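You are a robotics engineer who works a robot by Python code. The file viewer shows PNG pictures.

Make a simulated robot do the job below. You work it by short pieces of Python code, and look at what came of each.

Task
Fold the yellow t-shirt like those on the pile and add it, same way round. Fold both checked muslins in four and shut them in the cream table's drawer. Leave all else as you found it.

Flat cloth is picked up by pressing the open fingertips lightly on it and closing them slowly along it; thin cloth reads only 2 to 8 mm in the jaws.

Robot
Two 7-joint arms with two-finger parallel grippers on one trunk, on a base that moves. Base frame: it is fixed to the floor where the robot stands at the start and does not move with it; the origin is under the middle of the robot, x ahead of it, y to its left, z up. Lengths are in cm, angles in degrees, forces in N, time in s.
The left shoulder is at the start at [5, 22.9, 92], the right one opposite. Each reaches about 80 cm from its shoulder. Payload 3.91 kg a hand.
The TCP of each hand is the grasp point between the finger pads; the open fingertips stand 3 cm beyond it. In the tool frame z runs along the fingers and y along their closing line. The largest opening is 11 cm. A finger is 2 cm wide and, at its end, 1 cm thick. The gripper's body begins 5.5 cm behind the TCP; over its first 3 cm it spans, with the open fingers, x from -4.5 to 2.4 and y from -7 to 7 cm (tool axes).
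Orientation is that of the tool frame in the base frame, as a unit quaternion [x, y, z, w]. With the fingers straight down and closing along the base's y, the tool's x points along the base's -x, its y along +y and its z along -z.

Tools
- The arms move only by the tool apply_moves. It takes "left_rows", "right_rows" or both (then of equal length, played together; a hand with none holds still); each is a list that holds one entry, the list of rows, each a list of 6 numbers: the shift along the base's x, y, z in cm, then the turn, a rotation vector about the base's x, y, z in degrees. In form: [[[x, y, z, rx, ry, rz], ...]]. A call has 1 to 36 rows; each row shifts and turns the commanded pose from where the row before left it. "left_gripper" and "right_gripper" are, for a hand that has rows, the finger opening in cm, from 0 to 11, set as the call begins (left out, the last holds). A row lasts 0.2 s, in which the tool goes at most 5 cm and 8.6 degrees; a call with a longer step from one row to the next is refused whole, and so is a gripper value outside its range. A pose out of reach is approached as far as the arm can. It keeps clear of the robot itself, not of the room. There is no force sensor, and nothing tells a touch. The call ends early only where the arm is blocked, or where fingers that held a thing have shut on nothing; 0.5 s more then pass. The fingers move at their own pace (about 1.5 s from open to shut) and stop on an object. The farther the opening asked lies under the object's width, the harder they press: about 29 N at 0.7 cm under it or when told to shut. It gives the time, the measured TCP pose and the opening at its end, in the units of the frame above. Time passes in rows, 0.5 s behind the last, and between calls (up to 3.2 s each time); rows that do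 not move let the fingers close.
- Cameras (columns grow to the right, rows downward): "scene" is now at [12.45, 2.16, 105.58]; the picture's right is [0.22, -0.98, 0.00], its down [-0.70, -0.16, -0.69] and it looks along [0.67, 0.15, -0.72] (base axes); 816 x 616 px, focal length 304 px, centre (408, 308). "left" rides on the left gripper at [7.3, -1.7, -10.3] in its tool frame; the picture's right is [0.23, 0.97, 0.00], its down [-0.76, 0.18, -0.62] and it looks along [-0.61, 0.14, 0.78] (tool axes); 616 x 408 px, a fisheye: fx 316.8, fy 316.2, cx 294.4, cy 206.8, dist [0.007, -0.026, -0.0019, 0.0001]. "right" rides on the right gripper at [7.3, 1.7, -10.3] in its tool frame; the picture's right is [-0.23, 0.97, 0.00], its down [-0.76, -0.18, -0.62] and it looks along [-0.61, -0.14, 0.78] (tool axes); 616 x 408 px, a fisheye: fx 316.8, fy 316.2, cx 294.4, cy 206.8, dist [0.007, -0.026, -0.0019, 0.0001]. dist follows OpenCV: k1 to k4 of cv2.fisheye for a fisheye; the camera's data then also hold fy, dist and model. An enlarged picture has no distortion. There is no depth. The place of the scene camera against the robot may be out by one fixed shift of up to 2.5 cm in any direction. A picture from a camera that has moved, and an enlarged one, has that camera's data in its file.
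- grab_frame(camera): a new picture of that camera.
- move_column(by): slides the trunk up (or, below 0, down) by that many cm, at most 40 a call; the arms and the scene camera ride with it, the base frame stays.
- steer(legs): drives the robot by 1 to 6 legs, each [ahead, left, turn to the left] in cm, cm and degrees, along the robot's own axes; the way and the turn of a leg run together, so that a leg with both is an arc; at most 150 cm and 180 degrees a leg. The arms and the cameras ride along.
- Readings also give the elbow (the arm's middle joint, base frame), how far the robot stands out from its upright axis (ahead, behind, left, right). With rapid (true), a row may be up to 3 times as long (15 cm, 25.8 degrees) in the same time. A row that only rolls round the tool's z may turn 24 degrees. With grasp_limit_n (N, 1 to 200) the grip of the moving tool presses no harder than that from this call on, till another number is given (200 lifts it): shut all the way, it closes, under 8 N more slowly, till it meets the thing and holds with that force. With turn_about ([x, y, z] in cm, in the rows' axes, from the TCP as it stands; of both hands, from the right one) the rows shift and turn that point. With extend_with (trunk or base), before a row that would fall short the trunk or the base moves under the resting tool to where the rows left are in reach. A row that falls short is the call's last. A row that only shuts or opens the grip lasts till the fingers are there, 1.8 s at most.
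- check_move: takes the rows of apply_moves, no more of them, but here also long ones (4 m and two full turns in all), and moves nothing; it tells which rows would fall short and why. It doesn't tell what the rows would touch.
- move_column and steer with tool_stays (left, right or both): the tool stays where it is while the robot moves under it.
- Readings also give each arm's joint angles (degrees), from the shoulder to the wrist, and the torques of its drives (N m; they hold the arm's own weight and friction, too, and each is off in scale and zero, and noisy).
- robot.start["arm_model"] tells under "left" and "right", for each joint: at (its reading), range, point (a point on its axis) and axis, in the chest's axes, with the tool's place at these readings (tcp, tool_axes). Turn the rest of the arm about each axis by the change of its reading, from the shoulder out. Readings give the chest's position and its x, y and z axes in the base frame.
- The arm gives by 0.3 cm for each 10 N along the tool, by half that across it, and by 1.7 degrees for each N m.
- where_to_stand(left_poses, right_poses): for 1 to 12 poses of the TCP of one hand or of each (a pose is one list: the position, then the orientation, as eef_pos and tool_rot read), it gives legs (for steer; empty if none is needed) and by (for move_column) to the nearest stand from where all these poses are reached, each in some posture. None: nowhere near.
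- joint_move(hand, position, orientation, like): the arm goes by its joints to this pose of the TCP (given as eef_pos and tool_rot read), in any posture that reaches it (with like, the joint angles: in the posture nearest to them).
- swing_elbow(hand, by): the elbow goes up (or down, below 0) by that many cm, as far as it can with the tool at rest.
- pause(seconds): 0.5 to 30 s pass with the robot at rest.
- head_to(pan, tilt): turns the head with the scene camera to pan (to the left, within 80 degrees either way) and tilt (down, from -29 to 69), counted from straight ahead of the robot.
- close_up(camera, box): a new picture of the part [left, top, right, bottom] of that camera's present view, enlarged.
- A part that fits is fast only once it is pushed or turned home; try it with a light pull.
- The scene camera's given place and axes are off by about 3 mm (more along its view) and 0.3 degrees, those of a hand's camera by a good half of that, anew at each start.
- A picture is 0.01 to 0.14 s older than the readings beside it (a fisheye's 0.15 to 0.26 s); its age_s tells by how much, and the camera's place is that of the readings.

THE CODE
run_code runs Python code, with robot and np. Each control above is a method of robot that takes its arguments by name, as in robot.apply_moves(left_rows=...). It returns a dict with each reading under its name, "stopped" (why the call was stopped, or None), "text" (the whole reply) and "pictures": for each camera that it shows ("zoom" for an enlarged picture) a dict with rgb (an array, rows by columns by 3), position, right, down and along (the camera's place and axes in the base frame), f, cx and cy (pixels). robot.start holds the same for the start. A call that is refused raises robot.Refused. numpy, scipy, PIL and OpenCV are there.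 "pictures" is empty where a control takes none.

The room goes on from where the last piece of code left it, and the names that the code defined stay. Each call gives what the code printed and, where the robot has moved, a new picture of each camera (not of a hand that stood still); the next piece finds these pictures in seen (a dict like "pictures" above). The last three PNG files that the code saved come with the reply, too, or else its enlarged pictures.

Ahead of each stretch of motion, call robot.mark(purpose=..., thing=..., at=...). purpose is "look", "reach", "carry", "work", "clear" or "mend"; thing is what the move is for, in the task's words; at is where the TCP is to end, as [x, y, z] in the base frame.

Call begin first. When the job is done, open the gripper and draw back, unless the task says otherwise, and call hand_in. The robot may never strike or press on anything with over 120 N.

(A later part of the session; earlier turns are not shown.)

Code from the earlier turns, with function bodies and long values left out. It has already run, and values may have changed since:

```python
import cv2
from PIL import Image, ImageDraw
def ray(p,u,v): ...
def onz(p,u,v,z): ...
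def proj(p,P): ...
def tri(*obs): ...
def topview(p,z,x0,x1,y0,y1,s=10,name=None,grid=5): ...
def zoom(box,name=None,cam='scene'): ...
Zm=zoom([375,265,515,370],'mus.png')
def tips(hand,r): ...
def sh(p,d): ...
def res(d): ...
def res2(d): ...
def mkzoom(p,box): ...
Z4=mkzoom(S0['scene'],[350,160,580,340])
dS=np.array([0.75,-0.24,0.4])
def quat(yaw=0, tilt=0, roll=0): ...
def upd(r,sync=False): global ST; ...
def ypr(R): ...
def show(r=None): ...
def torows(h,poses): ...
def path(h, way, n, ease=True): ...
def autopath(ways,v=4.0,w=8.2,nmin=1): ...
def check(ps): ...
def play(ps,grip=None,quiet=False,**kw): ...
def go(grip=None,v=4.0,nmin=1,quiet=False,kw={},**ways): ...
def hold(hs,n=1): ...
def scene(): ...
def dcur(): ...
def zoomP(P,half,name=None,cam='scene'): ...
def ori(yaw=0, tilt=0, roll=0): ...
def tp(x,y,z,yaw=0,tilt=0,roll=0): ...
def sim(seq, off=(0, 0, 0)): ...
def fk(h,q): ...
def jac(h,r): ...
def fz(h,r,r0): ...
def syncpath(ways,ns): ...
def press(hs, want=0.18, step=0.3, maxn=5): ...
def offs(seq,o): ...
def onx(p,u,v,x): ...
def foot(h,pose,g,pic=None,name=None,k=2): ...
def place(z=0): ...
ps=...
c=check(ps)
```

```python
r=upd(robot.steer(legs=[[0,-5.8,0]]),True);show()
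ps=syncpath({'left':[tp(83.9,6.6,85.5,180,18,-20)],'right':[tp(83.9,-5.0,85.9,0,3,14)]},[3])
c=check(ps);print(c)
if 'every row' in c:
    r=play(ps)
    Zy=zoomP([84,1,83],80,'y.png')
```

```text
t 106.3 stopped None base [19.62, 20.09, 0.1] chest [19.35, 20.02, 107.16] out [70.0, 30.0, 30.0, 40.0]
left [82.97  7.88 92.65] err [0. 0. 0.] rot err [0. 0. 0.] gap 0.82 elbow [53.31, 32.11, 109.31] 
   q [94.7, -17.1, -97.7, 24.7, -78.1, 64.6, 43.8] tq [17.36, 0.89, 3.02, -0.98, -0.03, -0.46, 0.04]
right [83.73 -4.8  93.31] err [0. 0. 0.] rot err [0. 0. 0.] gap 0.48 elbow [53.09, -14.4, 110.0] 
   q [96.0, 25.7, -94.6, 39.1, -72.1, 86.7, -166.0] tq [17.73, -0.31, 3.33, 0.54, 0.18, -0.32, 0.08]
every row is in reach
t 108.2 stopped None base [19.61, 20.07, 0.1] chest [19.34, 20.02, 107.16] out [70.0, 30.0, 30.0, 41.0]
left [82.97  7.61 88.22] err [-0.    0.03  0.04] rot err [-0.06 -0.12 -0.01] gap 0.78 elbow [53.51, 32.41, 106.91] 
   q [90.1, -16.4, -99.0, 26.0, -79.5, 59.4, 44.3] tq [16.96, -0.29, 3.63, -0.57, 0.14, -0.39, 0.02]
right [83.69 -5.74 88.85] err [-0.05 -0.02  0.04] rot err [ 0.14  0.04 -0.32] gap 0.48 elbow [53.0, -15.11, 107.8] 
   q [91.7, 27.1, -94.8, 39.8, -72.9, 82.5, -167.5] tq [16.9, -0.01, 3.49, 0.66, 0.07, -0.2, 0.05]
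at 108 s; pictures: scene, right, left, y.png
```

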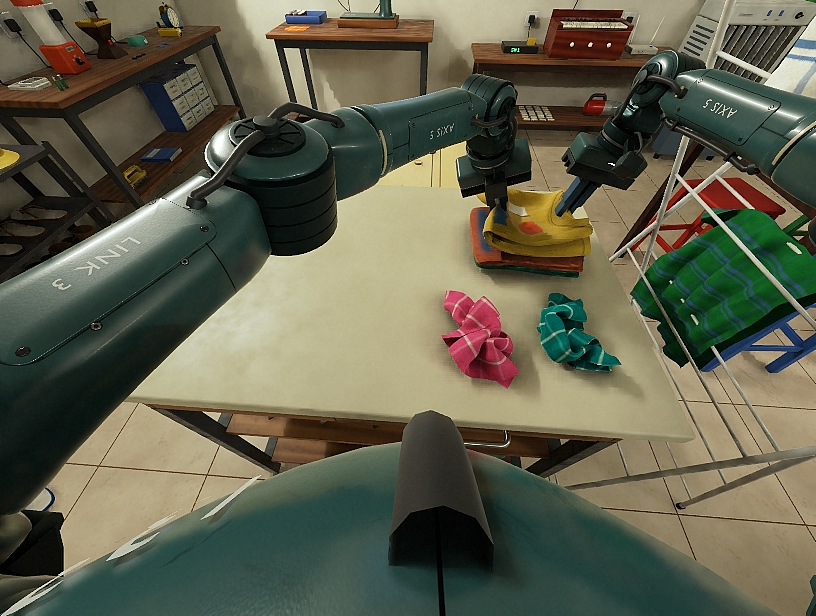

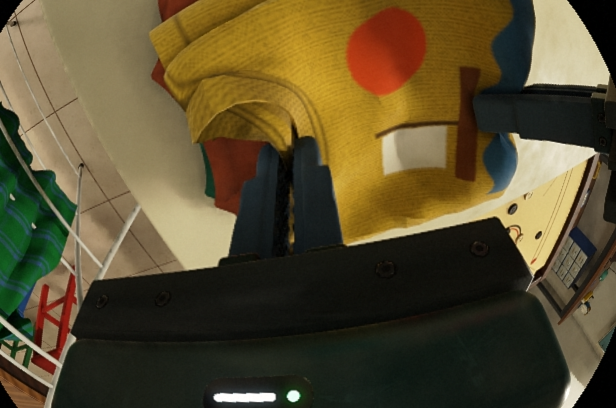

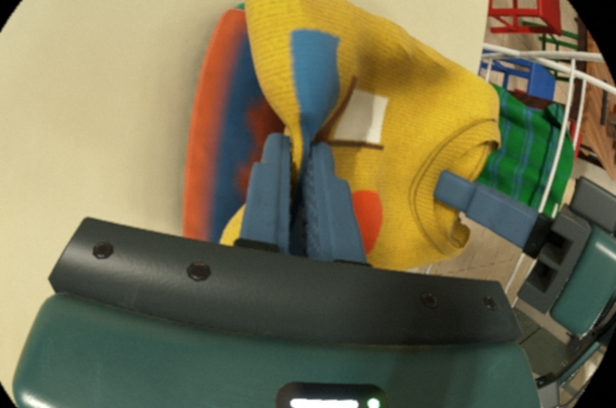

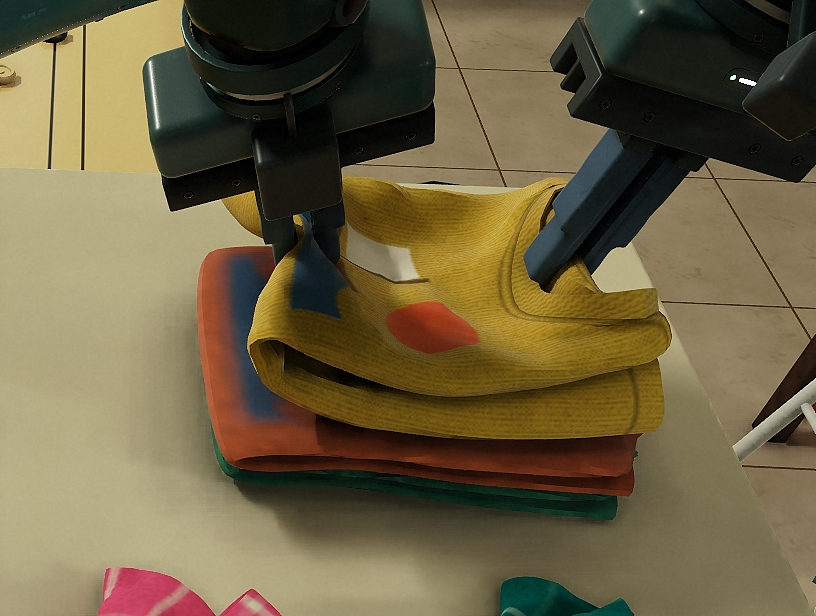

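```python
ps=syncpath({'left':[tp(83.7,7.9,82.4,180,18,-32)],'right':[tp(83.7,-5.2,82.7,0,3,17)]},[4])
c=check(ps);print(c)
if 'every row' in c:
    r=play(ps)
    Zy=zoomP([84,1,82],75,'y.png')
```

```text
every row is in reach
t 109.6 stopped None base [19.62, 20.07, 0.1] chest [19.33, 20.0, 107.17] out [70.0, 30.0, 30.0, 41.0]
left [82.74  9.39 84.88] err [-0.03 -0.02  0.06] rot err [0.01 0.22 0.16] gap 0.78 elbow [54.91, 39.09, 104.31] 
   q [85.0, -3.7, -96.6, 42.7, -78.9, 47.0, 47.3] tq [17.77, -0.35, 4.83, -0.48, 0.11, -0.4, 0.01]
right [83.51 -6.03 85.62] err [-0.03  0.05  0.06] rot err [-0.1   0.18  0.24] gap 0.48 elbow [52.9, -15.31, 105.91] 
   q [87.8, 27.6, -93.4, 38.4, -71.5, 80.0, -170.7] tq [16.06, -0.26, 2.8, 1.09, 0.15, -0.23, -0.05]
at 110 s; pictures: scene, right, left, y.png
```

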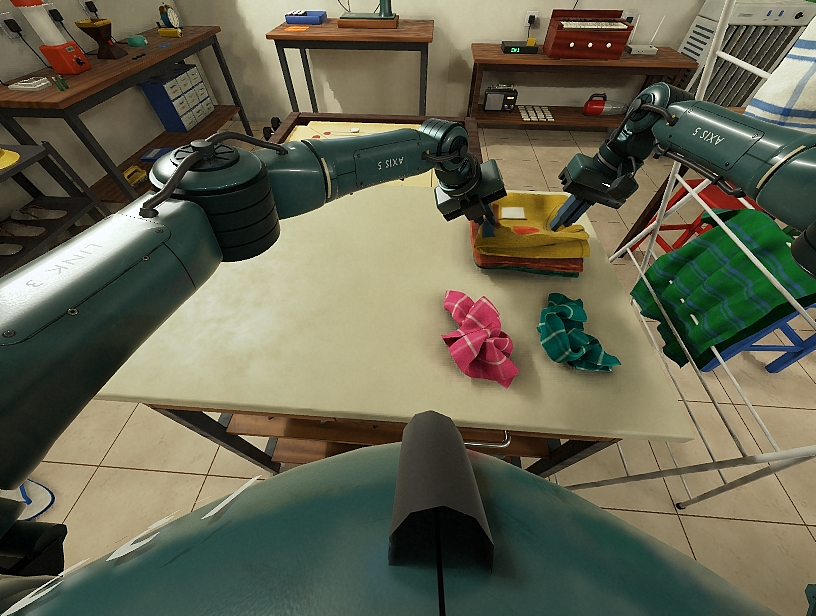

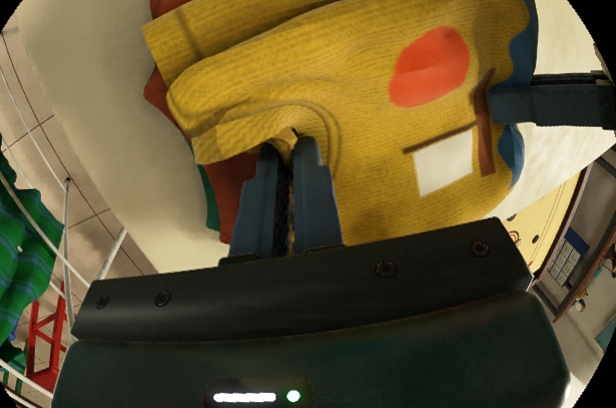

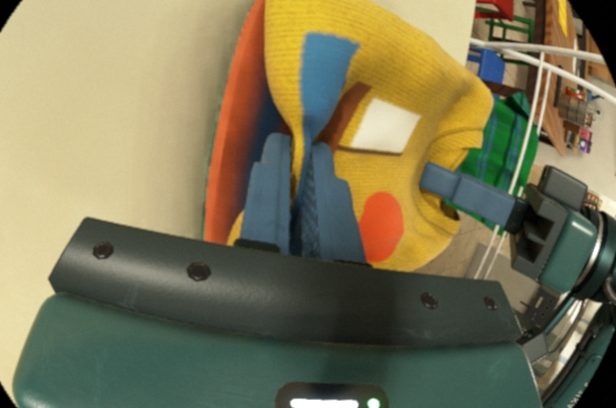

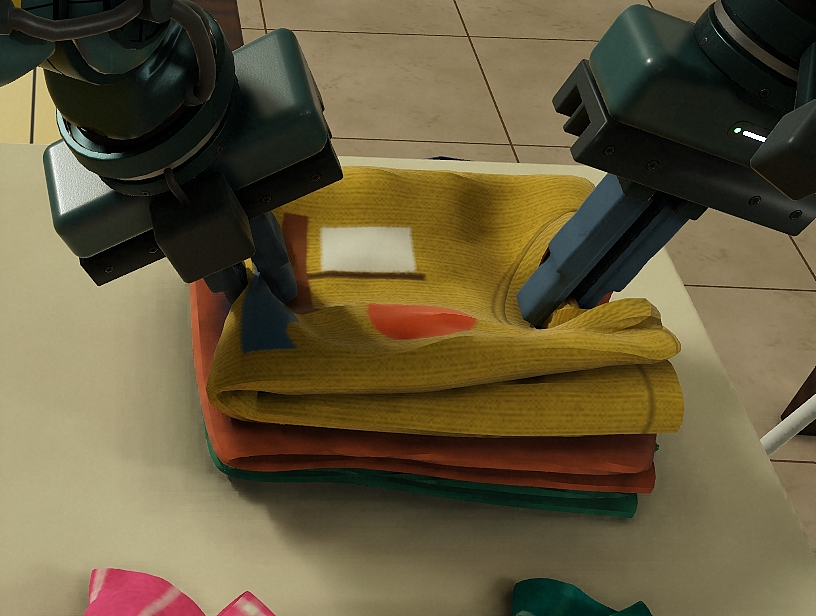

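```python
for n_,uv,z in [('y near hem',(680,432),81.4),('y near mid',(450,435),81.4),('y near fold',(212,400),82.3),('o top near fold',(228,458),80.4),('o top near collar',(650,472),80.3),('o hem',(653,491),79.6),('y far',(420,170),83.5),('y far',(580,178),83.5)]:
    print(n_,onz(Zy,*uv,z))
rp=robot.grab_frame(camera='right')['pictures']['right']
print(tri((Zy,681,432),(rp,143,26)))
```

```text
y near hem [ 76.86 -10.13  81.4 ]
y near mid [75.88  0.34 81.4 ]
y near fold [76.41 11.18 82.3 ]
o top near fold [74.69 10.23 80.4 ]
o top near collar [75.31 -8.86 80.3 ]
o hem [74.82 -9.17 79.6 ]
y far [94.22 -0.66 83.5 ]
y far [94.08 -8.94 83.5 ]
(array([75.69, -9.42, 82.4 ]), [0.04, 0.04])
at 110 s; pictures: none, as the robot has not moved
```

```python
robot.mark(purpose="clear", thing="yellow t-shirt", at=[82,-5,93])
ps=syncpath({'left':[tp(83.3,8.2,82.5,180,18,-32),tp(83.3,10.8,83.2,180,18,-32),tp(83.2,12.6,85,180,18,-28),tp(82.5,14,91,180,18,-15)],'right':[tp(83.3,-5.2,82.8,-2,3,16),tp(83.3,-7.2,83.2,-4,3,11),tp(83.3,-8.6,84.8,-6,3,7),tp(83.2,-7.5,91,-10,1,4)]},[1,3,2,3])
c=check(ps);print(c)
if 'every row' in c:
    r=play(ps,grip={'left':4.0,'right':3.2},grasp_limit_n=30)
    Zy=zoomP([84,1,82],70,'y.png')
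```

```text
every row is in reach
t 112.0 stopped None base [19.61, 20.07, 0.1] chest [19.35, 20.0, 107.16] out [68.0, 30.0, 30.0, 40.0]
left [81.55 14.74 93.78] err [-0.02  0.    0.02] rot err [-0.03  0.13  0.05] gap 3.98 elbow [54.89, 41.13, 111.9] 
   q [99.5, 0.0, -100.5, 51.2, -80.8, 65.2, 53.3] tq [17.84, 1.13, 5.3, -1.28, -0.11, -0.41, 0.11]
right [83.1  -7.77 94.04] err [-0.05 -0.06  0.05] rot err [-0.06 -0.03 -0.08] gap 3.2 elbow [53.21, -14.0, 111.09] 
   q [98.4, 24.8, -98.2, 38.1, -78.0, 91.3, -156.6] tq [17.31, -0.6, 3.2, 0.33, -0.03, -0.13, -0.02]
at 112 s; pictures: scene, right, left, y.png
```

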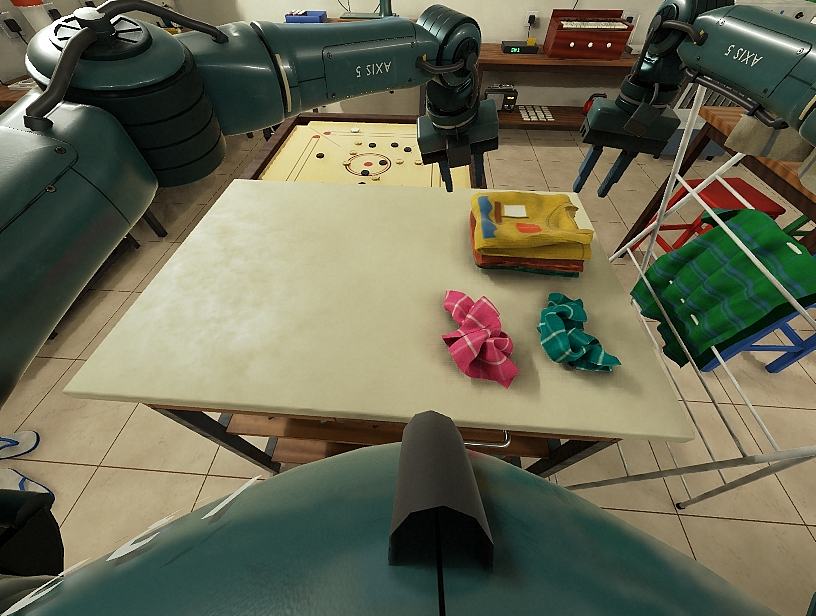

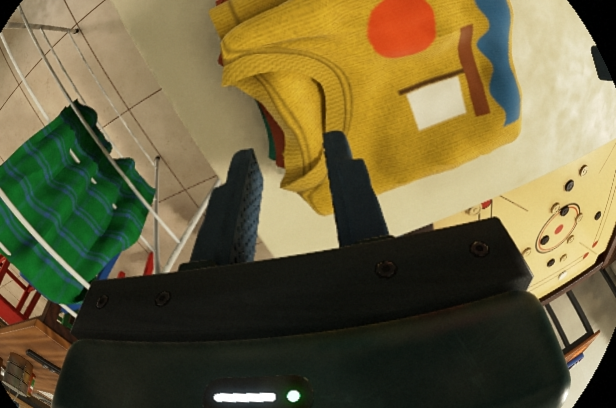

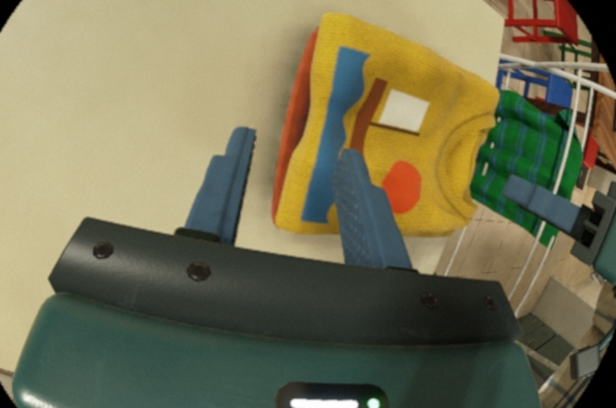

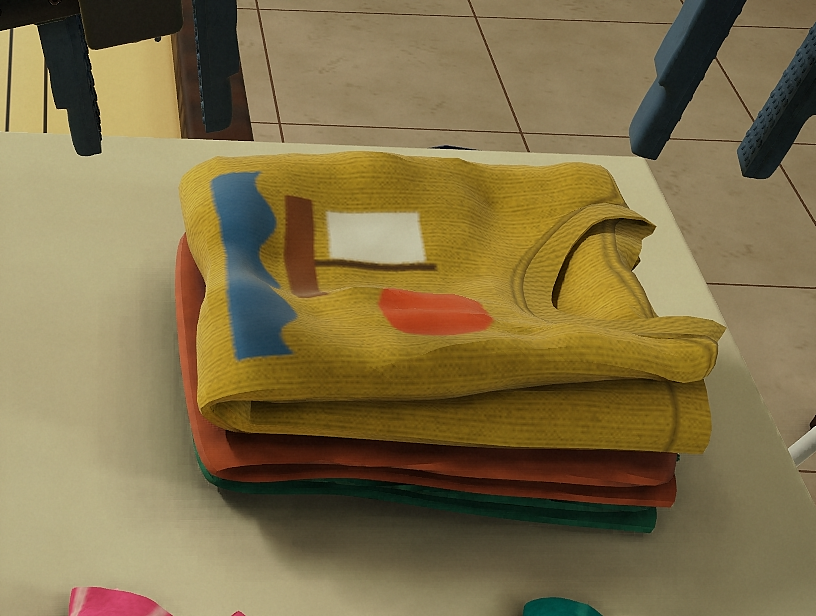

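```python
Zk=zoomP([60,11,80],58,'pink.png')
Ze=zoomP([61,-4,80],52,'teal.png')
```

```text
at 112 s; pictures: pink.png, teal.png
```

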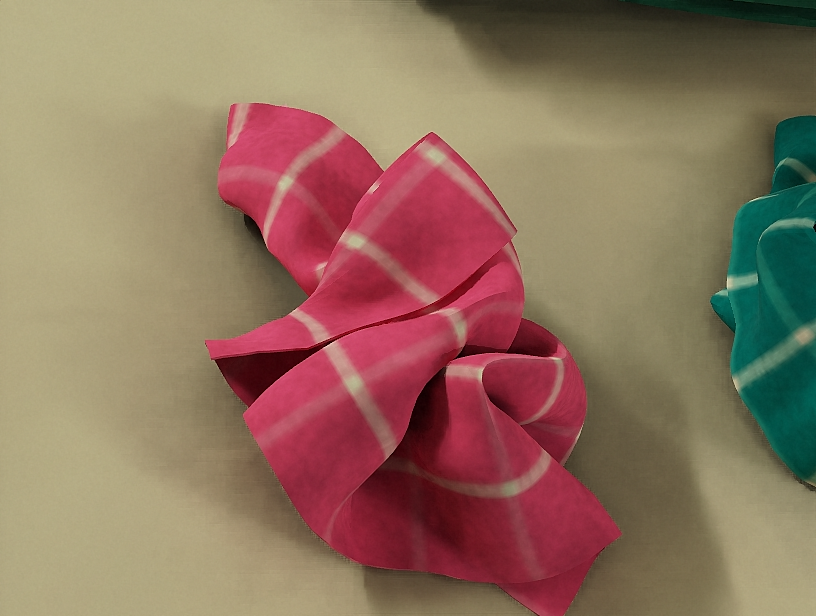

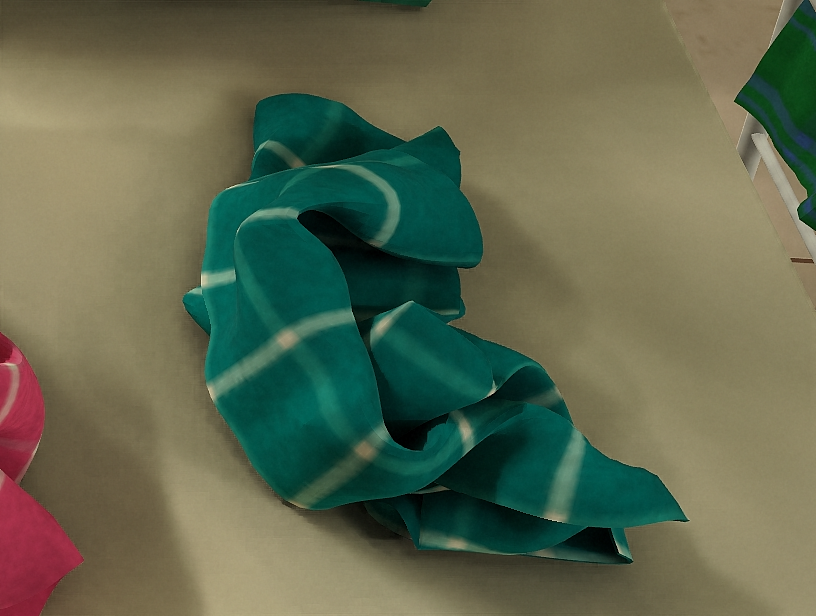

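```python
Zmc=sh(Zm,dS);Z4c=sh(Z4,dS)
K={'A':[(Zmc,280,490),(Z4c,283,328),(Zk,565,618)],'Afold':[(Zmc,342,431),(Z4c,332,283),(Zk,620,535)],'B':[(Zmc,72,316),(Z4c,119,205),(Zk,244,413)],'C':[(Zmc,59,268),(Z4c,109,174),(Zk,205,342)],
'x1':[(Zmc,153,305),(Z4c,185,195),(Zk,352,382)],'e1':[(Zmc,143,268),(Z4c,177,166),(Zk,330,346)],'e2':[(Zmc,232,246),(Z4c,245,145),(Zk,447,310)],'fold':[(Zmc,310,205),(Z4c,305,131),(Zk,516,233)],'top':[(Zmc,255,125),(Z4c,263,71),(Zk,432,132)],
'x2':[(Zmc,250,376),(Z4c,258,234),(Zk,511,488)],'AB1':[(Zmc,272,455),(Z4c,272,304),(Zk,531,581)],'AB2':[(Zmc,190,442),(Z4c,215,297),(Zk,418,570)],'far':[(Zmc,153,113),(Zk,231,104)],
'x3':[(Zmc,185,200),(Zk,355,241)],'x4':[(Zmc,250,142),(Zk,433,155)]}
for k,o in K.items(): print(k,tri(*o))
T={'t1':[(Zmc,762,448),(Z4c,675,285),(Ze,688,520)],'t2':[(Zmc,738,484),(Z4c,651,323),(Ze,632,562)],'t3':[(Zmc,586,278),(Ze,411,301)],'t4':[(Zmc,718,221),(Ze,460,153)],'t5':[(Zmc,690,192),(Ze,440,126)],'t6':[(Zmc,581,452),(Ze,417,548)],'x':[(Zmc,537,370),(Ze,365,450)],'x2':[(Zmc,503,298),(Ze,287,340)]}
for k,o in T.items(): print(k,tri(*o))
Image.fromarray(np.hstack([cv2.resize(Zm['rgb'][90:510,40:370],None,fx=2,fy=2,interpolation=cv2.INTER_CUBIC),cv2.resize(Zm['rgb'][90:510,460:780],None,fx=2,fy=2,interpolation=cv2.INTER_CUBIC)])).save('m.png')
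```

```text
A (array([51.26,  7.19, 77.74]), [0.15, 0.13, 0.27])
Afold (array([53.56,  5.46, 78.76]), [0.08, 0.04, 0.05])
B (array([55.79, 16.15, 80.11]), [0.17, 0.02, 0.17])
C (array([57.88, 17.26, 80.42]), [0.22, 0.05, 0.18])
x1 (array([56.73, 13.15, 80.51]), [0.24, 0.01, 0.24])
e1 (array([57.44, 13.77, 81.5 ]), [0.12, 0.08, 0.06])
e2 (array([58.27, 10.61, 82.52]), [0.04, 0.03, 0.02])
fold (array([61.62,  8.22, 81.9 ]), [0.0, 0.04, 0.04])
top (array([63.82, 10.84, 83.65]), [0.06, 0.01, 0.05])
x2 (array([53.69,  8.97, 80.78]), [0.06, 0.05, 0.07])
AB1 (array([52.34,  7.9 , 78.09]), [0.11, 0.12, 0.02])
AB2 (array([52.62, 10.87, 77.75]), [0.1, 0.14, 0.07])
far (array([68.89, 16.28, 78.75]), [0.02, 0.02])
x3 (array([60.93, 12.98, 81.88]), [0.07, 0.07])
x4 (array([63.  , 10.87, 83.53]), [0.09, 0.09])
t1 (array([55.29, -9.35, 79.77]), [0.05, 0.01, 0.06])
t2 (array([55.07, -8.93, 77.81]), [0.07, 0.04, 0.07])
t3 (array([59.32, -2.39, 82.76]), [0.05, 0.05])
t4 (array([67.97, -7.85, 78.48]), [0.09, 0.09])
t5 (array([67.45, -6.37, 80.27]), [0.05, 0.05])
t6 (array([54.77, -3.22, 78.39]), [0.04, 0.04])
x (array([55.95, -1.13, 81.09]), [0.02, 0.02])
x2 (array([58.62,  0.43, 81.73]), [0.05, 0.05])
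at 112 s; pictures: m.png
```

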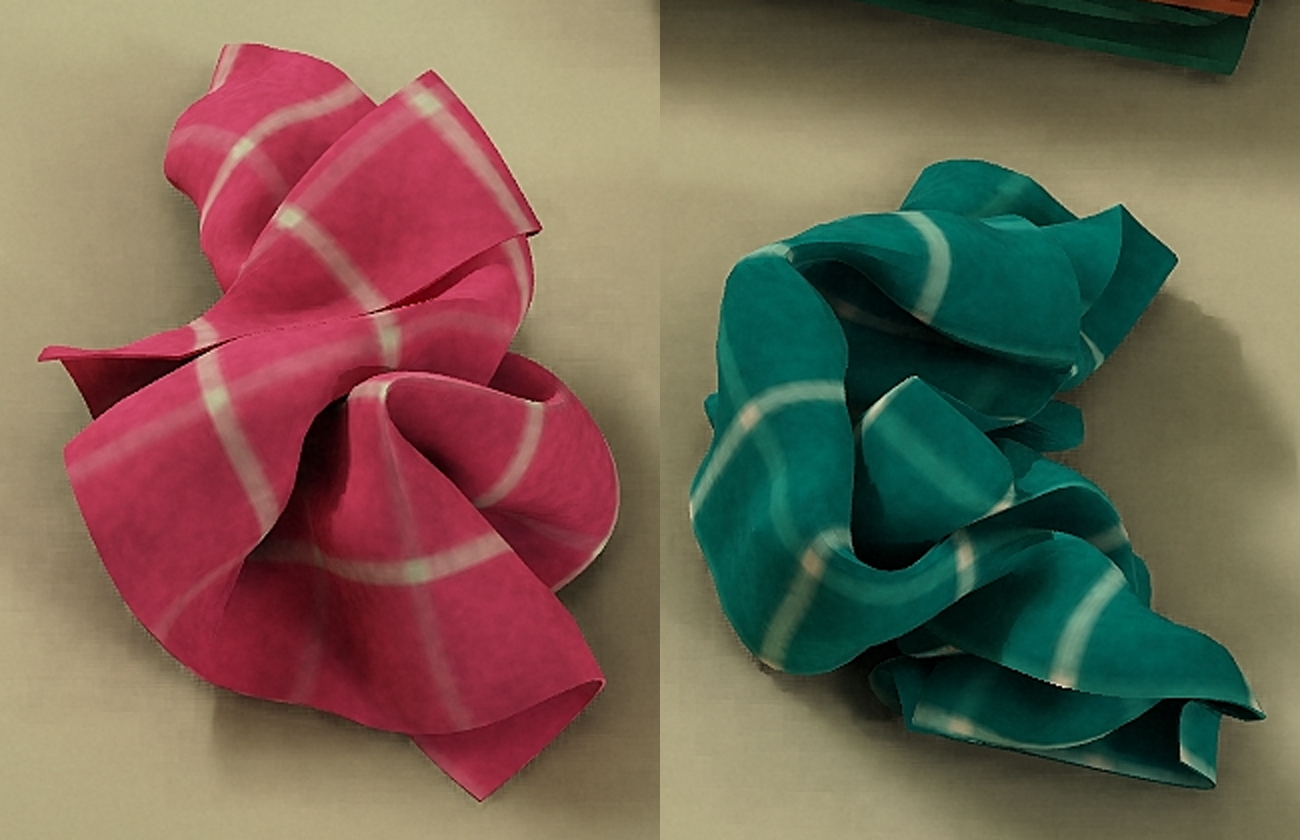

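```python
robot.mark(purpose="reach", thing="pink checked muslin", at=[58.5,22,87])
r=upd(robot.steer(legs=[[-5.5,10,0]]),True);print(r['stopped'],r['robot x, y, heading'])
ps=autopath({'left':[tp(66,25,89,135,8,-25),tp(58.4,20.5,84.5,90,0,-35)],'right':[tp(66,0,93,-10,0,0),tp(53,-3,93,-35,0,0)]})
c=check(ps);print(c)
if 'every row' in c:
    r=play(ps,grip={'left':2.6,'right':3.5})
    Zl=zoom([170,20,420,270],'zl.png','left')
    Zk2=zoomP([59,13,80],60,'pink.png')
```

```text
None [13.66, 30.23, 0.2]
every row is in reach
t 117.0 stopped None base [13.64, 30.26, 0.2] chest [13.73, 30.05, 107.15] out [50.0, 30.0, 37.0, 58.0]
left [58.33 22.26 86.99] err [-0.07  0.04  0.03] rot err [ 0.1  -0.02 -0.08] gap 2.58 elbow [48.41, 61.39, 105.01] 
   q [86.2, 19.2, -93.5, 93.7, -82.7, 52.1, -19.8] tq [14.45, 0.51, 7.35, 0.75, 0.15, -0.52, 0.1]
right [52.97 -2.93 96.02] err [-0.03  0.07  0.02] rot err [ 0.11 -0.03  0.2 ] gap 3.5 elbow [29.81, -21.69, 110.78] 
   q [110.3, 72.1, -98.5, 114.4, -79.8, 97.2, -102.5] tq [8.54, -2.66, 4.86, 0.28, -0.06, -0.15, 0.01]
at 117 s; pictures: scene, right, left, zl.png, pink.png
```

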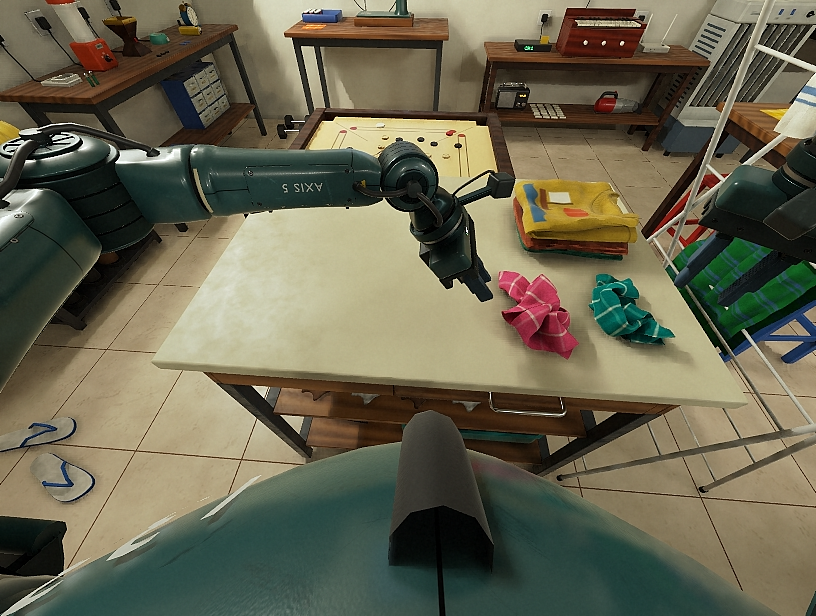

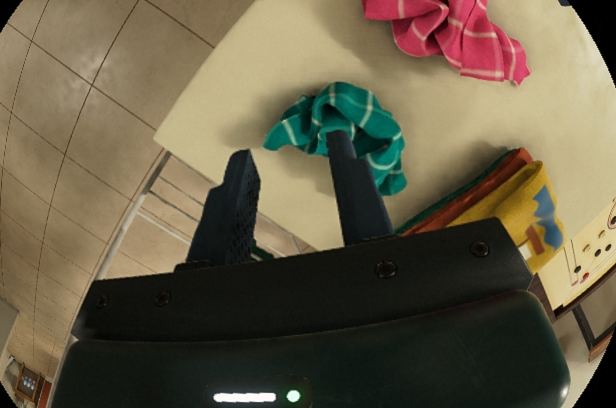

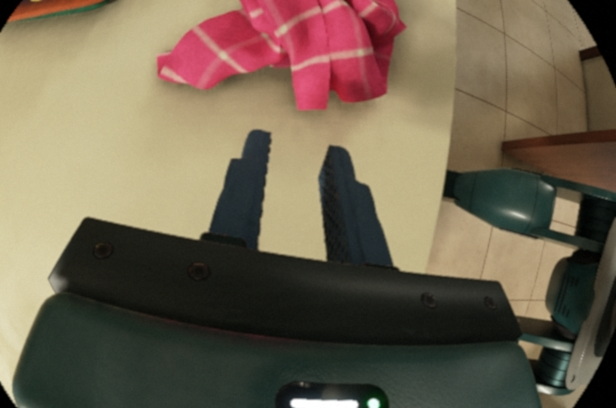

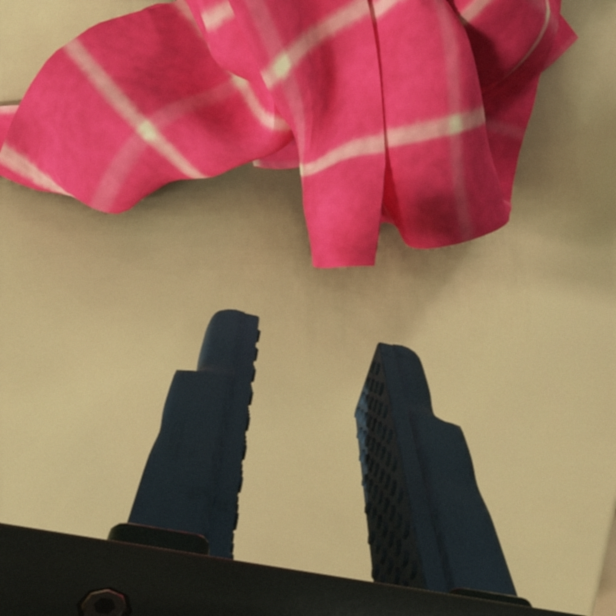

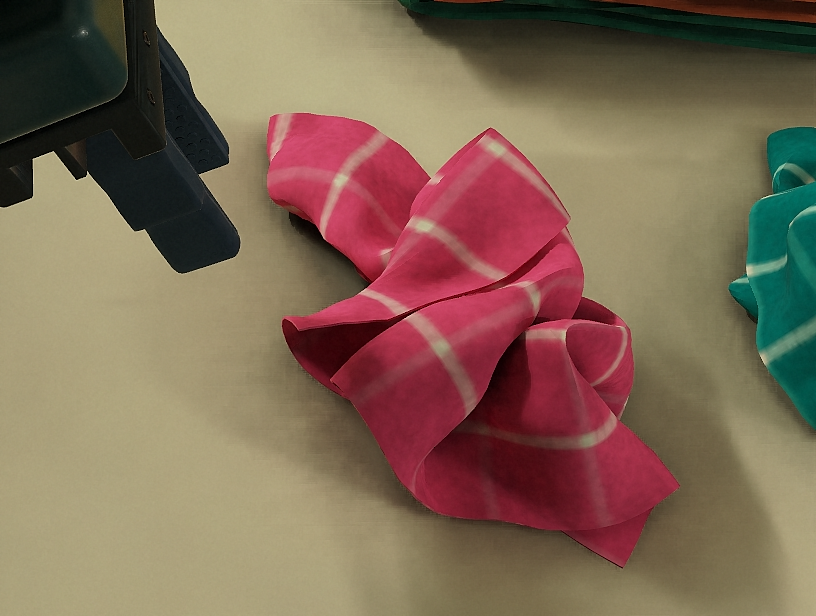

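```python
print('corner',tri((Zl,375,265),(Zk2,297,331)),'fold',tri((Zl,314,266),(Zk2,285,318)),'B',tri((Zl,408,246),(Zk2,331,378)),'x1',tri((Zl,457,124),(Zk2,440,347)),'e1',tri((Zl,385,143),(Zk2,405,314)))
print(onz(Zl,375,265,80.4),onz(Zl,314,266,80.4),onz(Zl,408,246,80.1),onz(Zl,457,124,80.6))
P,R=tp(58.3,15.7,79.3,90,0,-35)
foot('left',(P,R),2.6,Zl,'f.png',1);
```

```text
corner (array([56.6 , 17.29, 81.66]), [0.16, 0.16]) fold (array([58.13, 17.25, 80.32]), [0.08, 0.08]) B (array([55.55, 16.21, 80.73]), [0.1, 0.1]) x1 (array([55.38, 13.59, 82.87]), [0.11, 0.11]) e1 (array([57.05, 14.19, 82.26]), [0.08, 0.08])
[56.34 16.76 80.4 ] [58.13 17.19 80.4 ] [55.39 15.9  80.1 ] [54.75 12.28 80.6 ]
at 117 s; pictures: f.png
```

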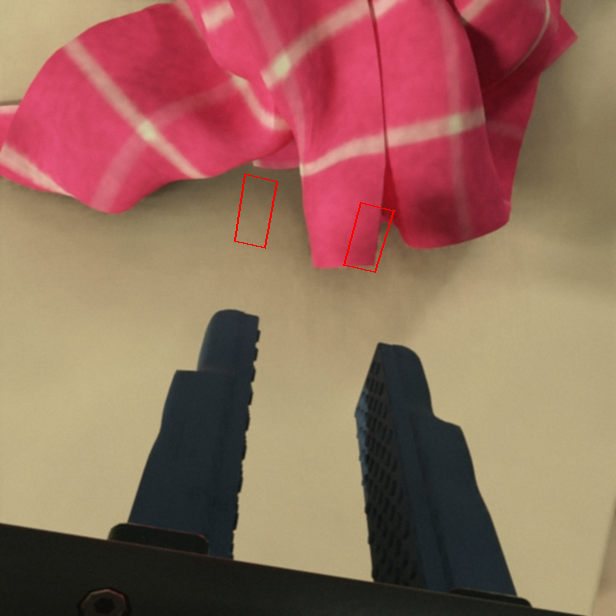

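```python
robot.mark(purpose="reach", thing="pink checked muslin", at=[57.6,18,82.2])
r=go(left=[tp(57.7,18.6,82.6,90,0,-48),tp(57.65,15.8,80.3,90,0,-50)],v=2.0,grip={'left':2.9},quiet=True)
Zl0=zoom([170,20,420,270],'zl0.png','left')
r=play(hold(['left'],1),grip={'left':0},grasp_limit_n=12)
Zl=zoom([170,20,420,270],'zl.png','left')
Zk2=zoomP([59,13,80],60,'pink.png')
```

```text
t 119.9 stopped None base [13.64, 30.26, 0.2] chest [13.73, 30.05, 107.18] out [50.0, 30.0, 36.0, 58.0]
left [57.59 18.2  82.22] err [-0.06  0.1  -0.01] rot err [-0.01 -0.08  0.22] gap 0.14 elbow [47.5, 60.8, 98.89] 
   q [74.2, 17.9, -93.0, 90.8, -84.2, 35.4, -27.8] tq [13.7, -0.43, 7.02, 1.7, 0.14, -0.73, 0.01]
right [52.99 -2.93 96.01] err [-0.01  0.07  0.01] rot err [ 0.11 -0.03  0.2 ] gap 3.5 elbow [29.8, -21.71, 110.89] 
   q [110.3, 72.1, -98.5, 114.3, -79.8, 97.2, -102.5] tq [8.81, -2.5, 4.33, 0.75, -0.08, -0.21, 0.03]
at 120 s; pictures: scene, left, zl0.png, zl.png, pink.png
```

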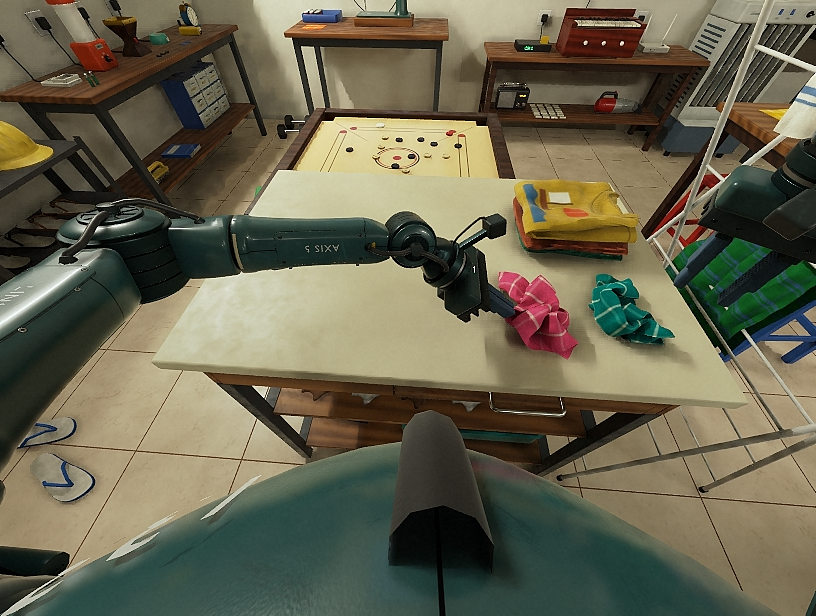

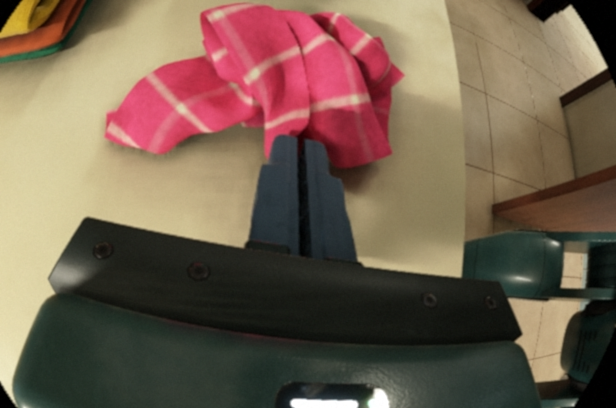

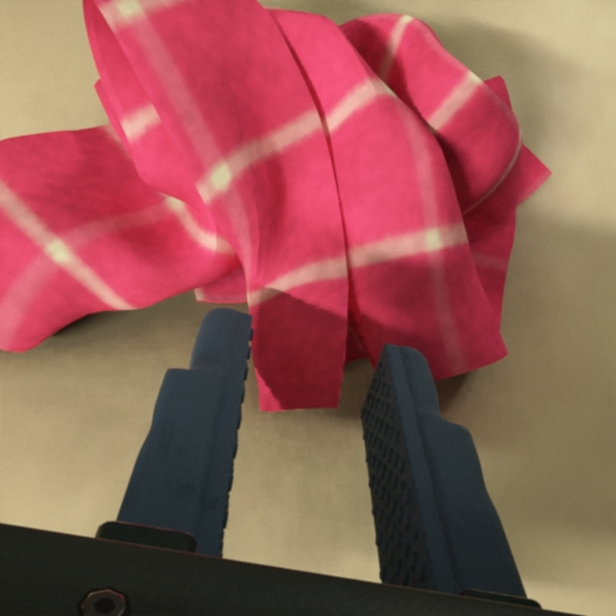

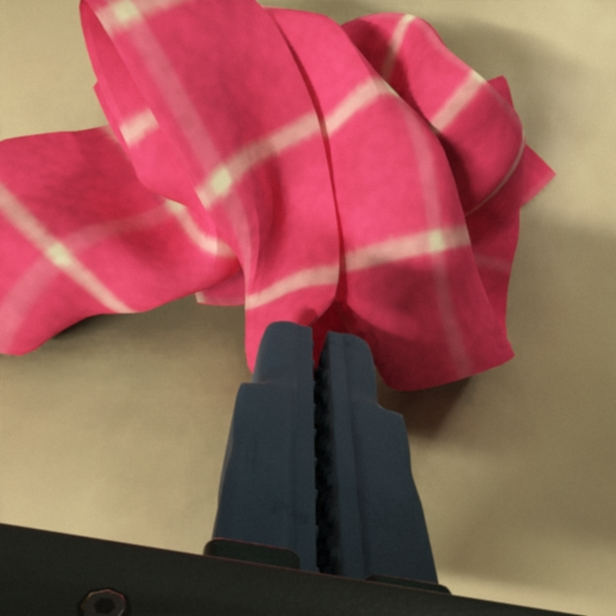

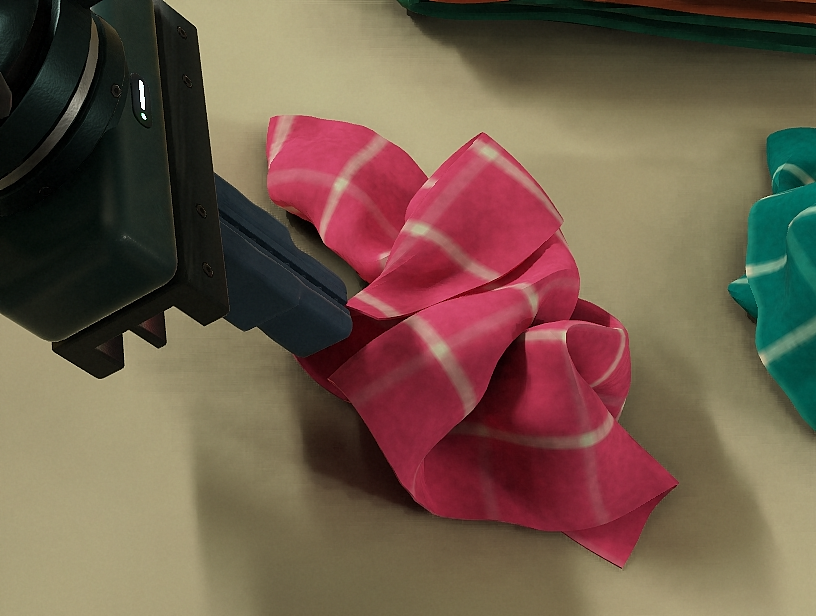

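```python
robot.mark(purpose="work", thing="pink checked muslin", at=[55,28,89])
r=go(left=[tp(57.4,19,83.5,90,0,-50),tp(55.5,26,86.5,90,0,-45)],v=2.2,kw=dict(grasp_limit_n=25))
Zl=zoom([150,0,450,300],'zl.png','left')
Zk2=zoomP([58,16,81],75,'pink.png')
```

```text
t 121.9 stopped None base [13.64, 30.26, 0.2] chest [13.73, 30.04, 107.18] out [48.0, 30.0, 45.0, 58.0]
left [55.49 28.24 88.61] err [-0.01  0.12 -0.01] rot err [ 0.18 -0.04  0.11] gap 0.14 elbow [44.6, 69.59, 103.51] 
   q [82.0, 35.9, -89.9, 108.6, -80.4, 45.5, -24.7] tq [13.35, -0.24, 6.9, 0.73, 0.19, -0.68, 0.01]
right [52.99 -2.93 96.01] err [-0.01  0.07  0.01] rot err [ 0.11 -0.03  0.2 ] gap 3.5 elbow [29.8, -21.71, 110.89] 
   q [110.3, 72.1, -98.5, 114.3, -79.8, 97.2, -102.5] tq [8.63, -2.81, 4.36, 0.53, -0.11, -0.22, 0.05]
at 122 s; pictures: scene, left, zl.png, pink.png
```

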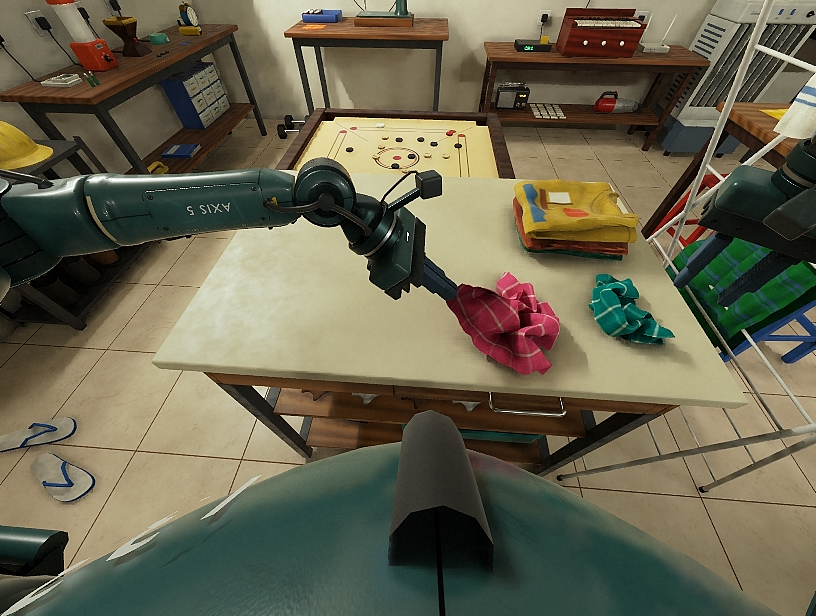

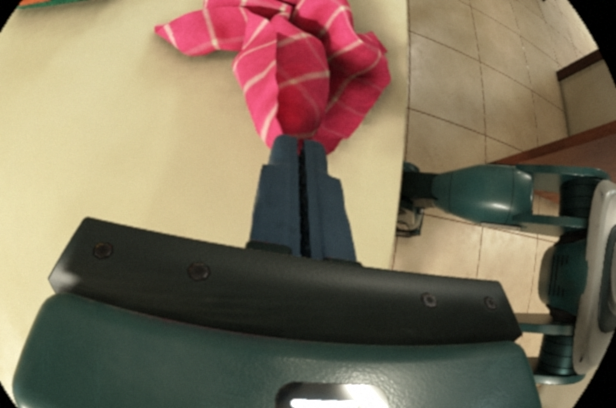

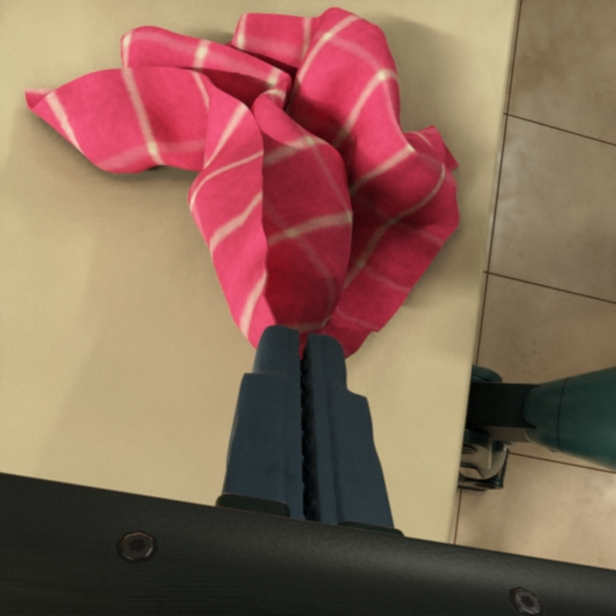

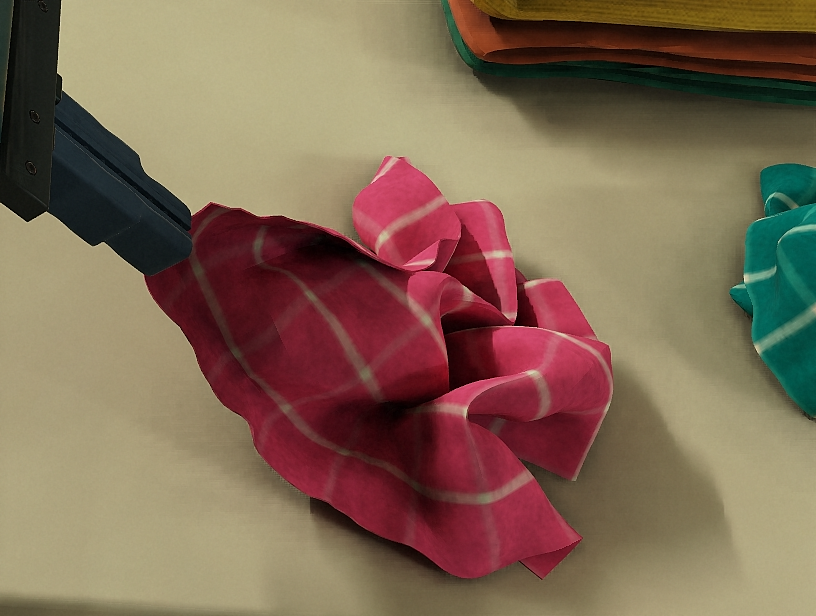

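```python
robot.mark(purpose="work", thing="pink checked muslin", at=[57,45,90])
r=go(left=[tp(57,43,88,90,0,-42)],v=2.5)
Zl=zoom([150,0,450,300],'zl.png','left')
Zk2=zoomP([58,30,81],80,'pink.png')
```

```text
t 124.2 stopped None base [13.64, 30.26, 0.2] chest [13.73, 30.04, 107.18] out [49.0, 30.0, 55.0, 58.0]
left [56.95 45.1  90.2 ] err [-0.05  0.09 -0.03] rot err [-0.02 -0.17  0.24] gap 0.14 elbow [35.51, 78.89, 104.61] 
   q [80.7, 60.1, -83.7, 109.1, -64.3, 59.6, -50.0] tq [10.69, 1.3, 6.94, 0.97, 0.36, -0.54, 0.05]
right [52.99 -2.93 96.01] err [-0.01  0.07  0.01] rot err [ 0.11 -0.03  0.2 ] gap 3.5 elbow [29.8, -21.71, 110.89] 
   q [110.3, 72.1, -98.5, 114.3, -79.8, 97.2, -102.5] tq [8.85, -2.98, 4.51, 0.49, -0.18, -0.2, 0.08]
at 124 s; pictures: scene, left, zl.png, pink.png
```

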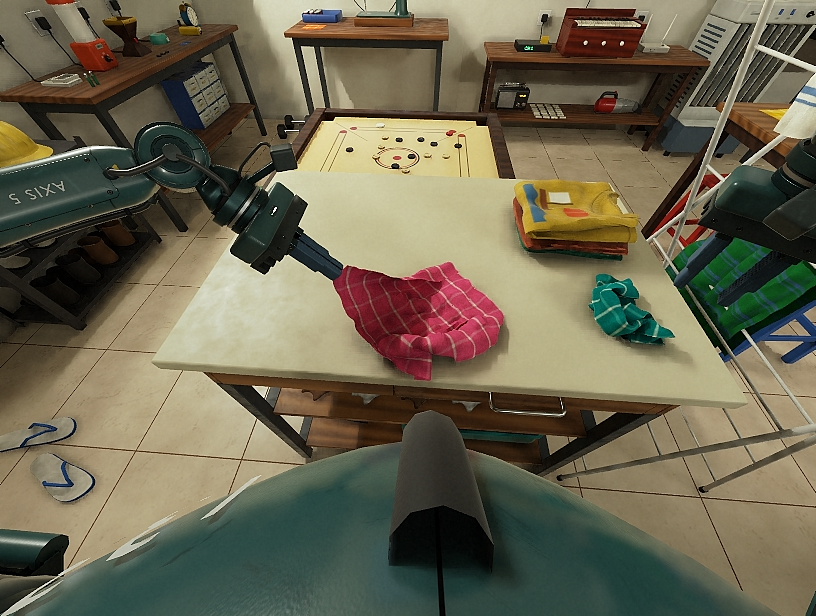

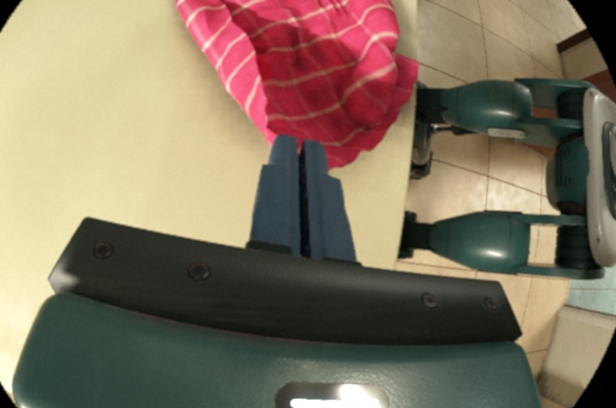

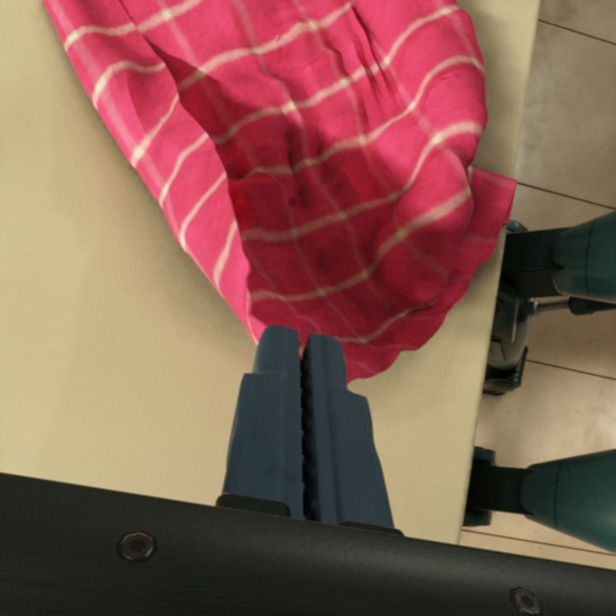

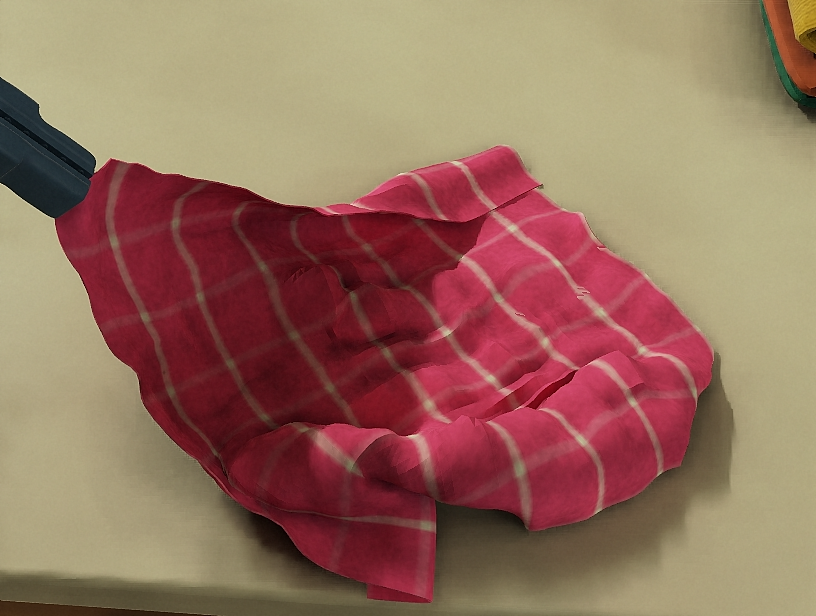

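```python
lp=robot.grab_frame(camera='left')['pictures']['left'];rp=robot.grab_frame(camera='right')['pictures']['right']
print([proj(p_,onz(Zk2,542,186,z)) for p_ in (lp,rp) for z in (78,82)])
Zl=zoom([100,0,340,120],'zl.png','left')
Zr=zoom([420,0,616,130],'zr.png','right')
Zk3=zoomP(onz(Zk2,542,186,80),36,'pink.png')
```

```text
[array([195.92, -23.62]), array([232.16, -42.9 ]), array([562.48,  35.28]), array([574.43,  10.87])]
at 124 s; pictures: zl.png, zr.png, pink.png
```

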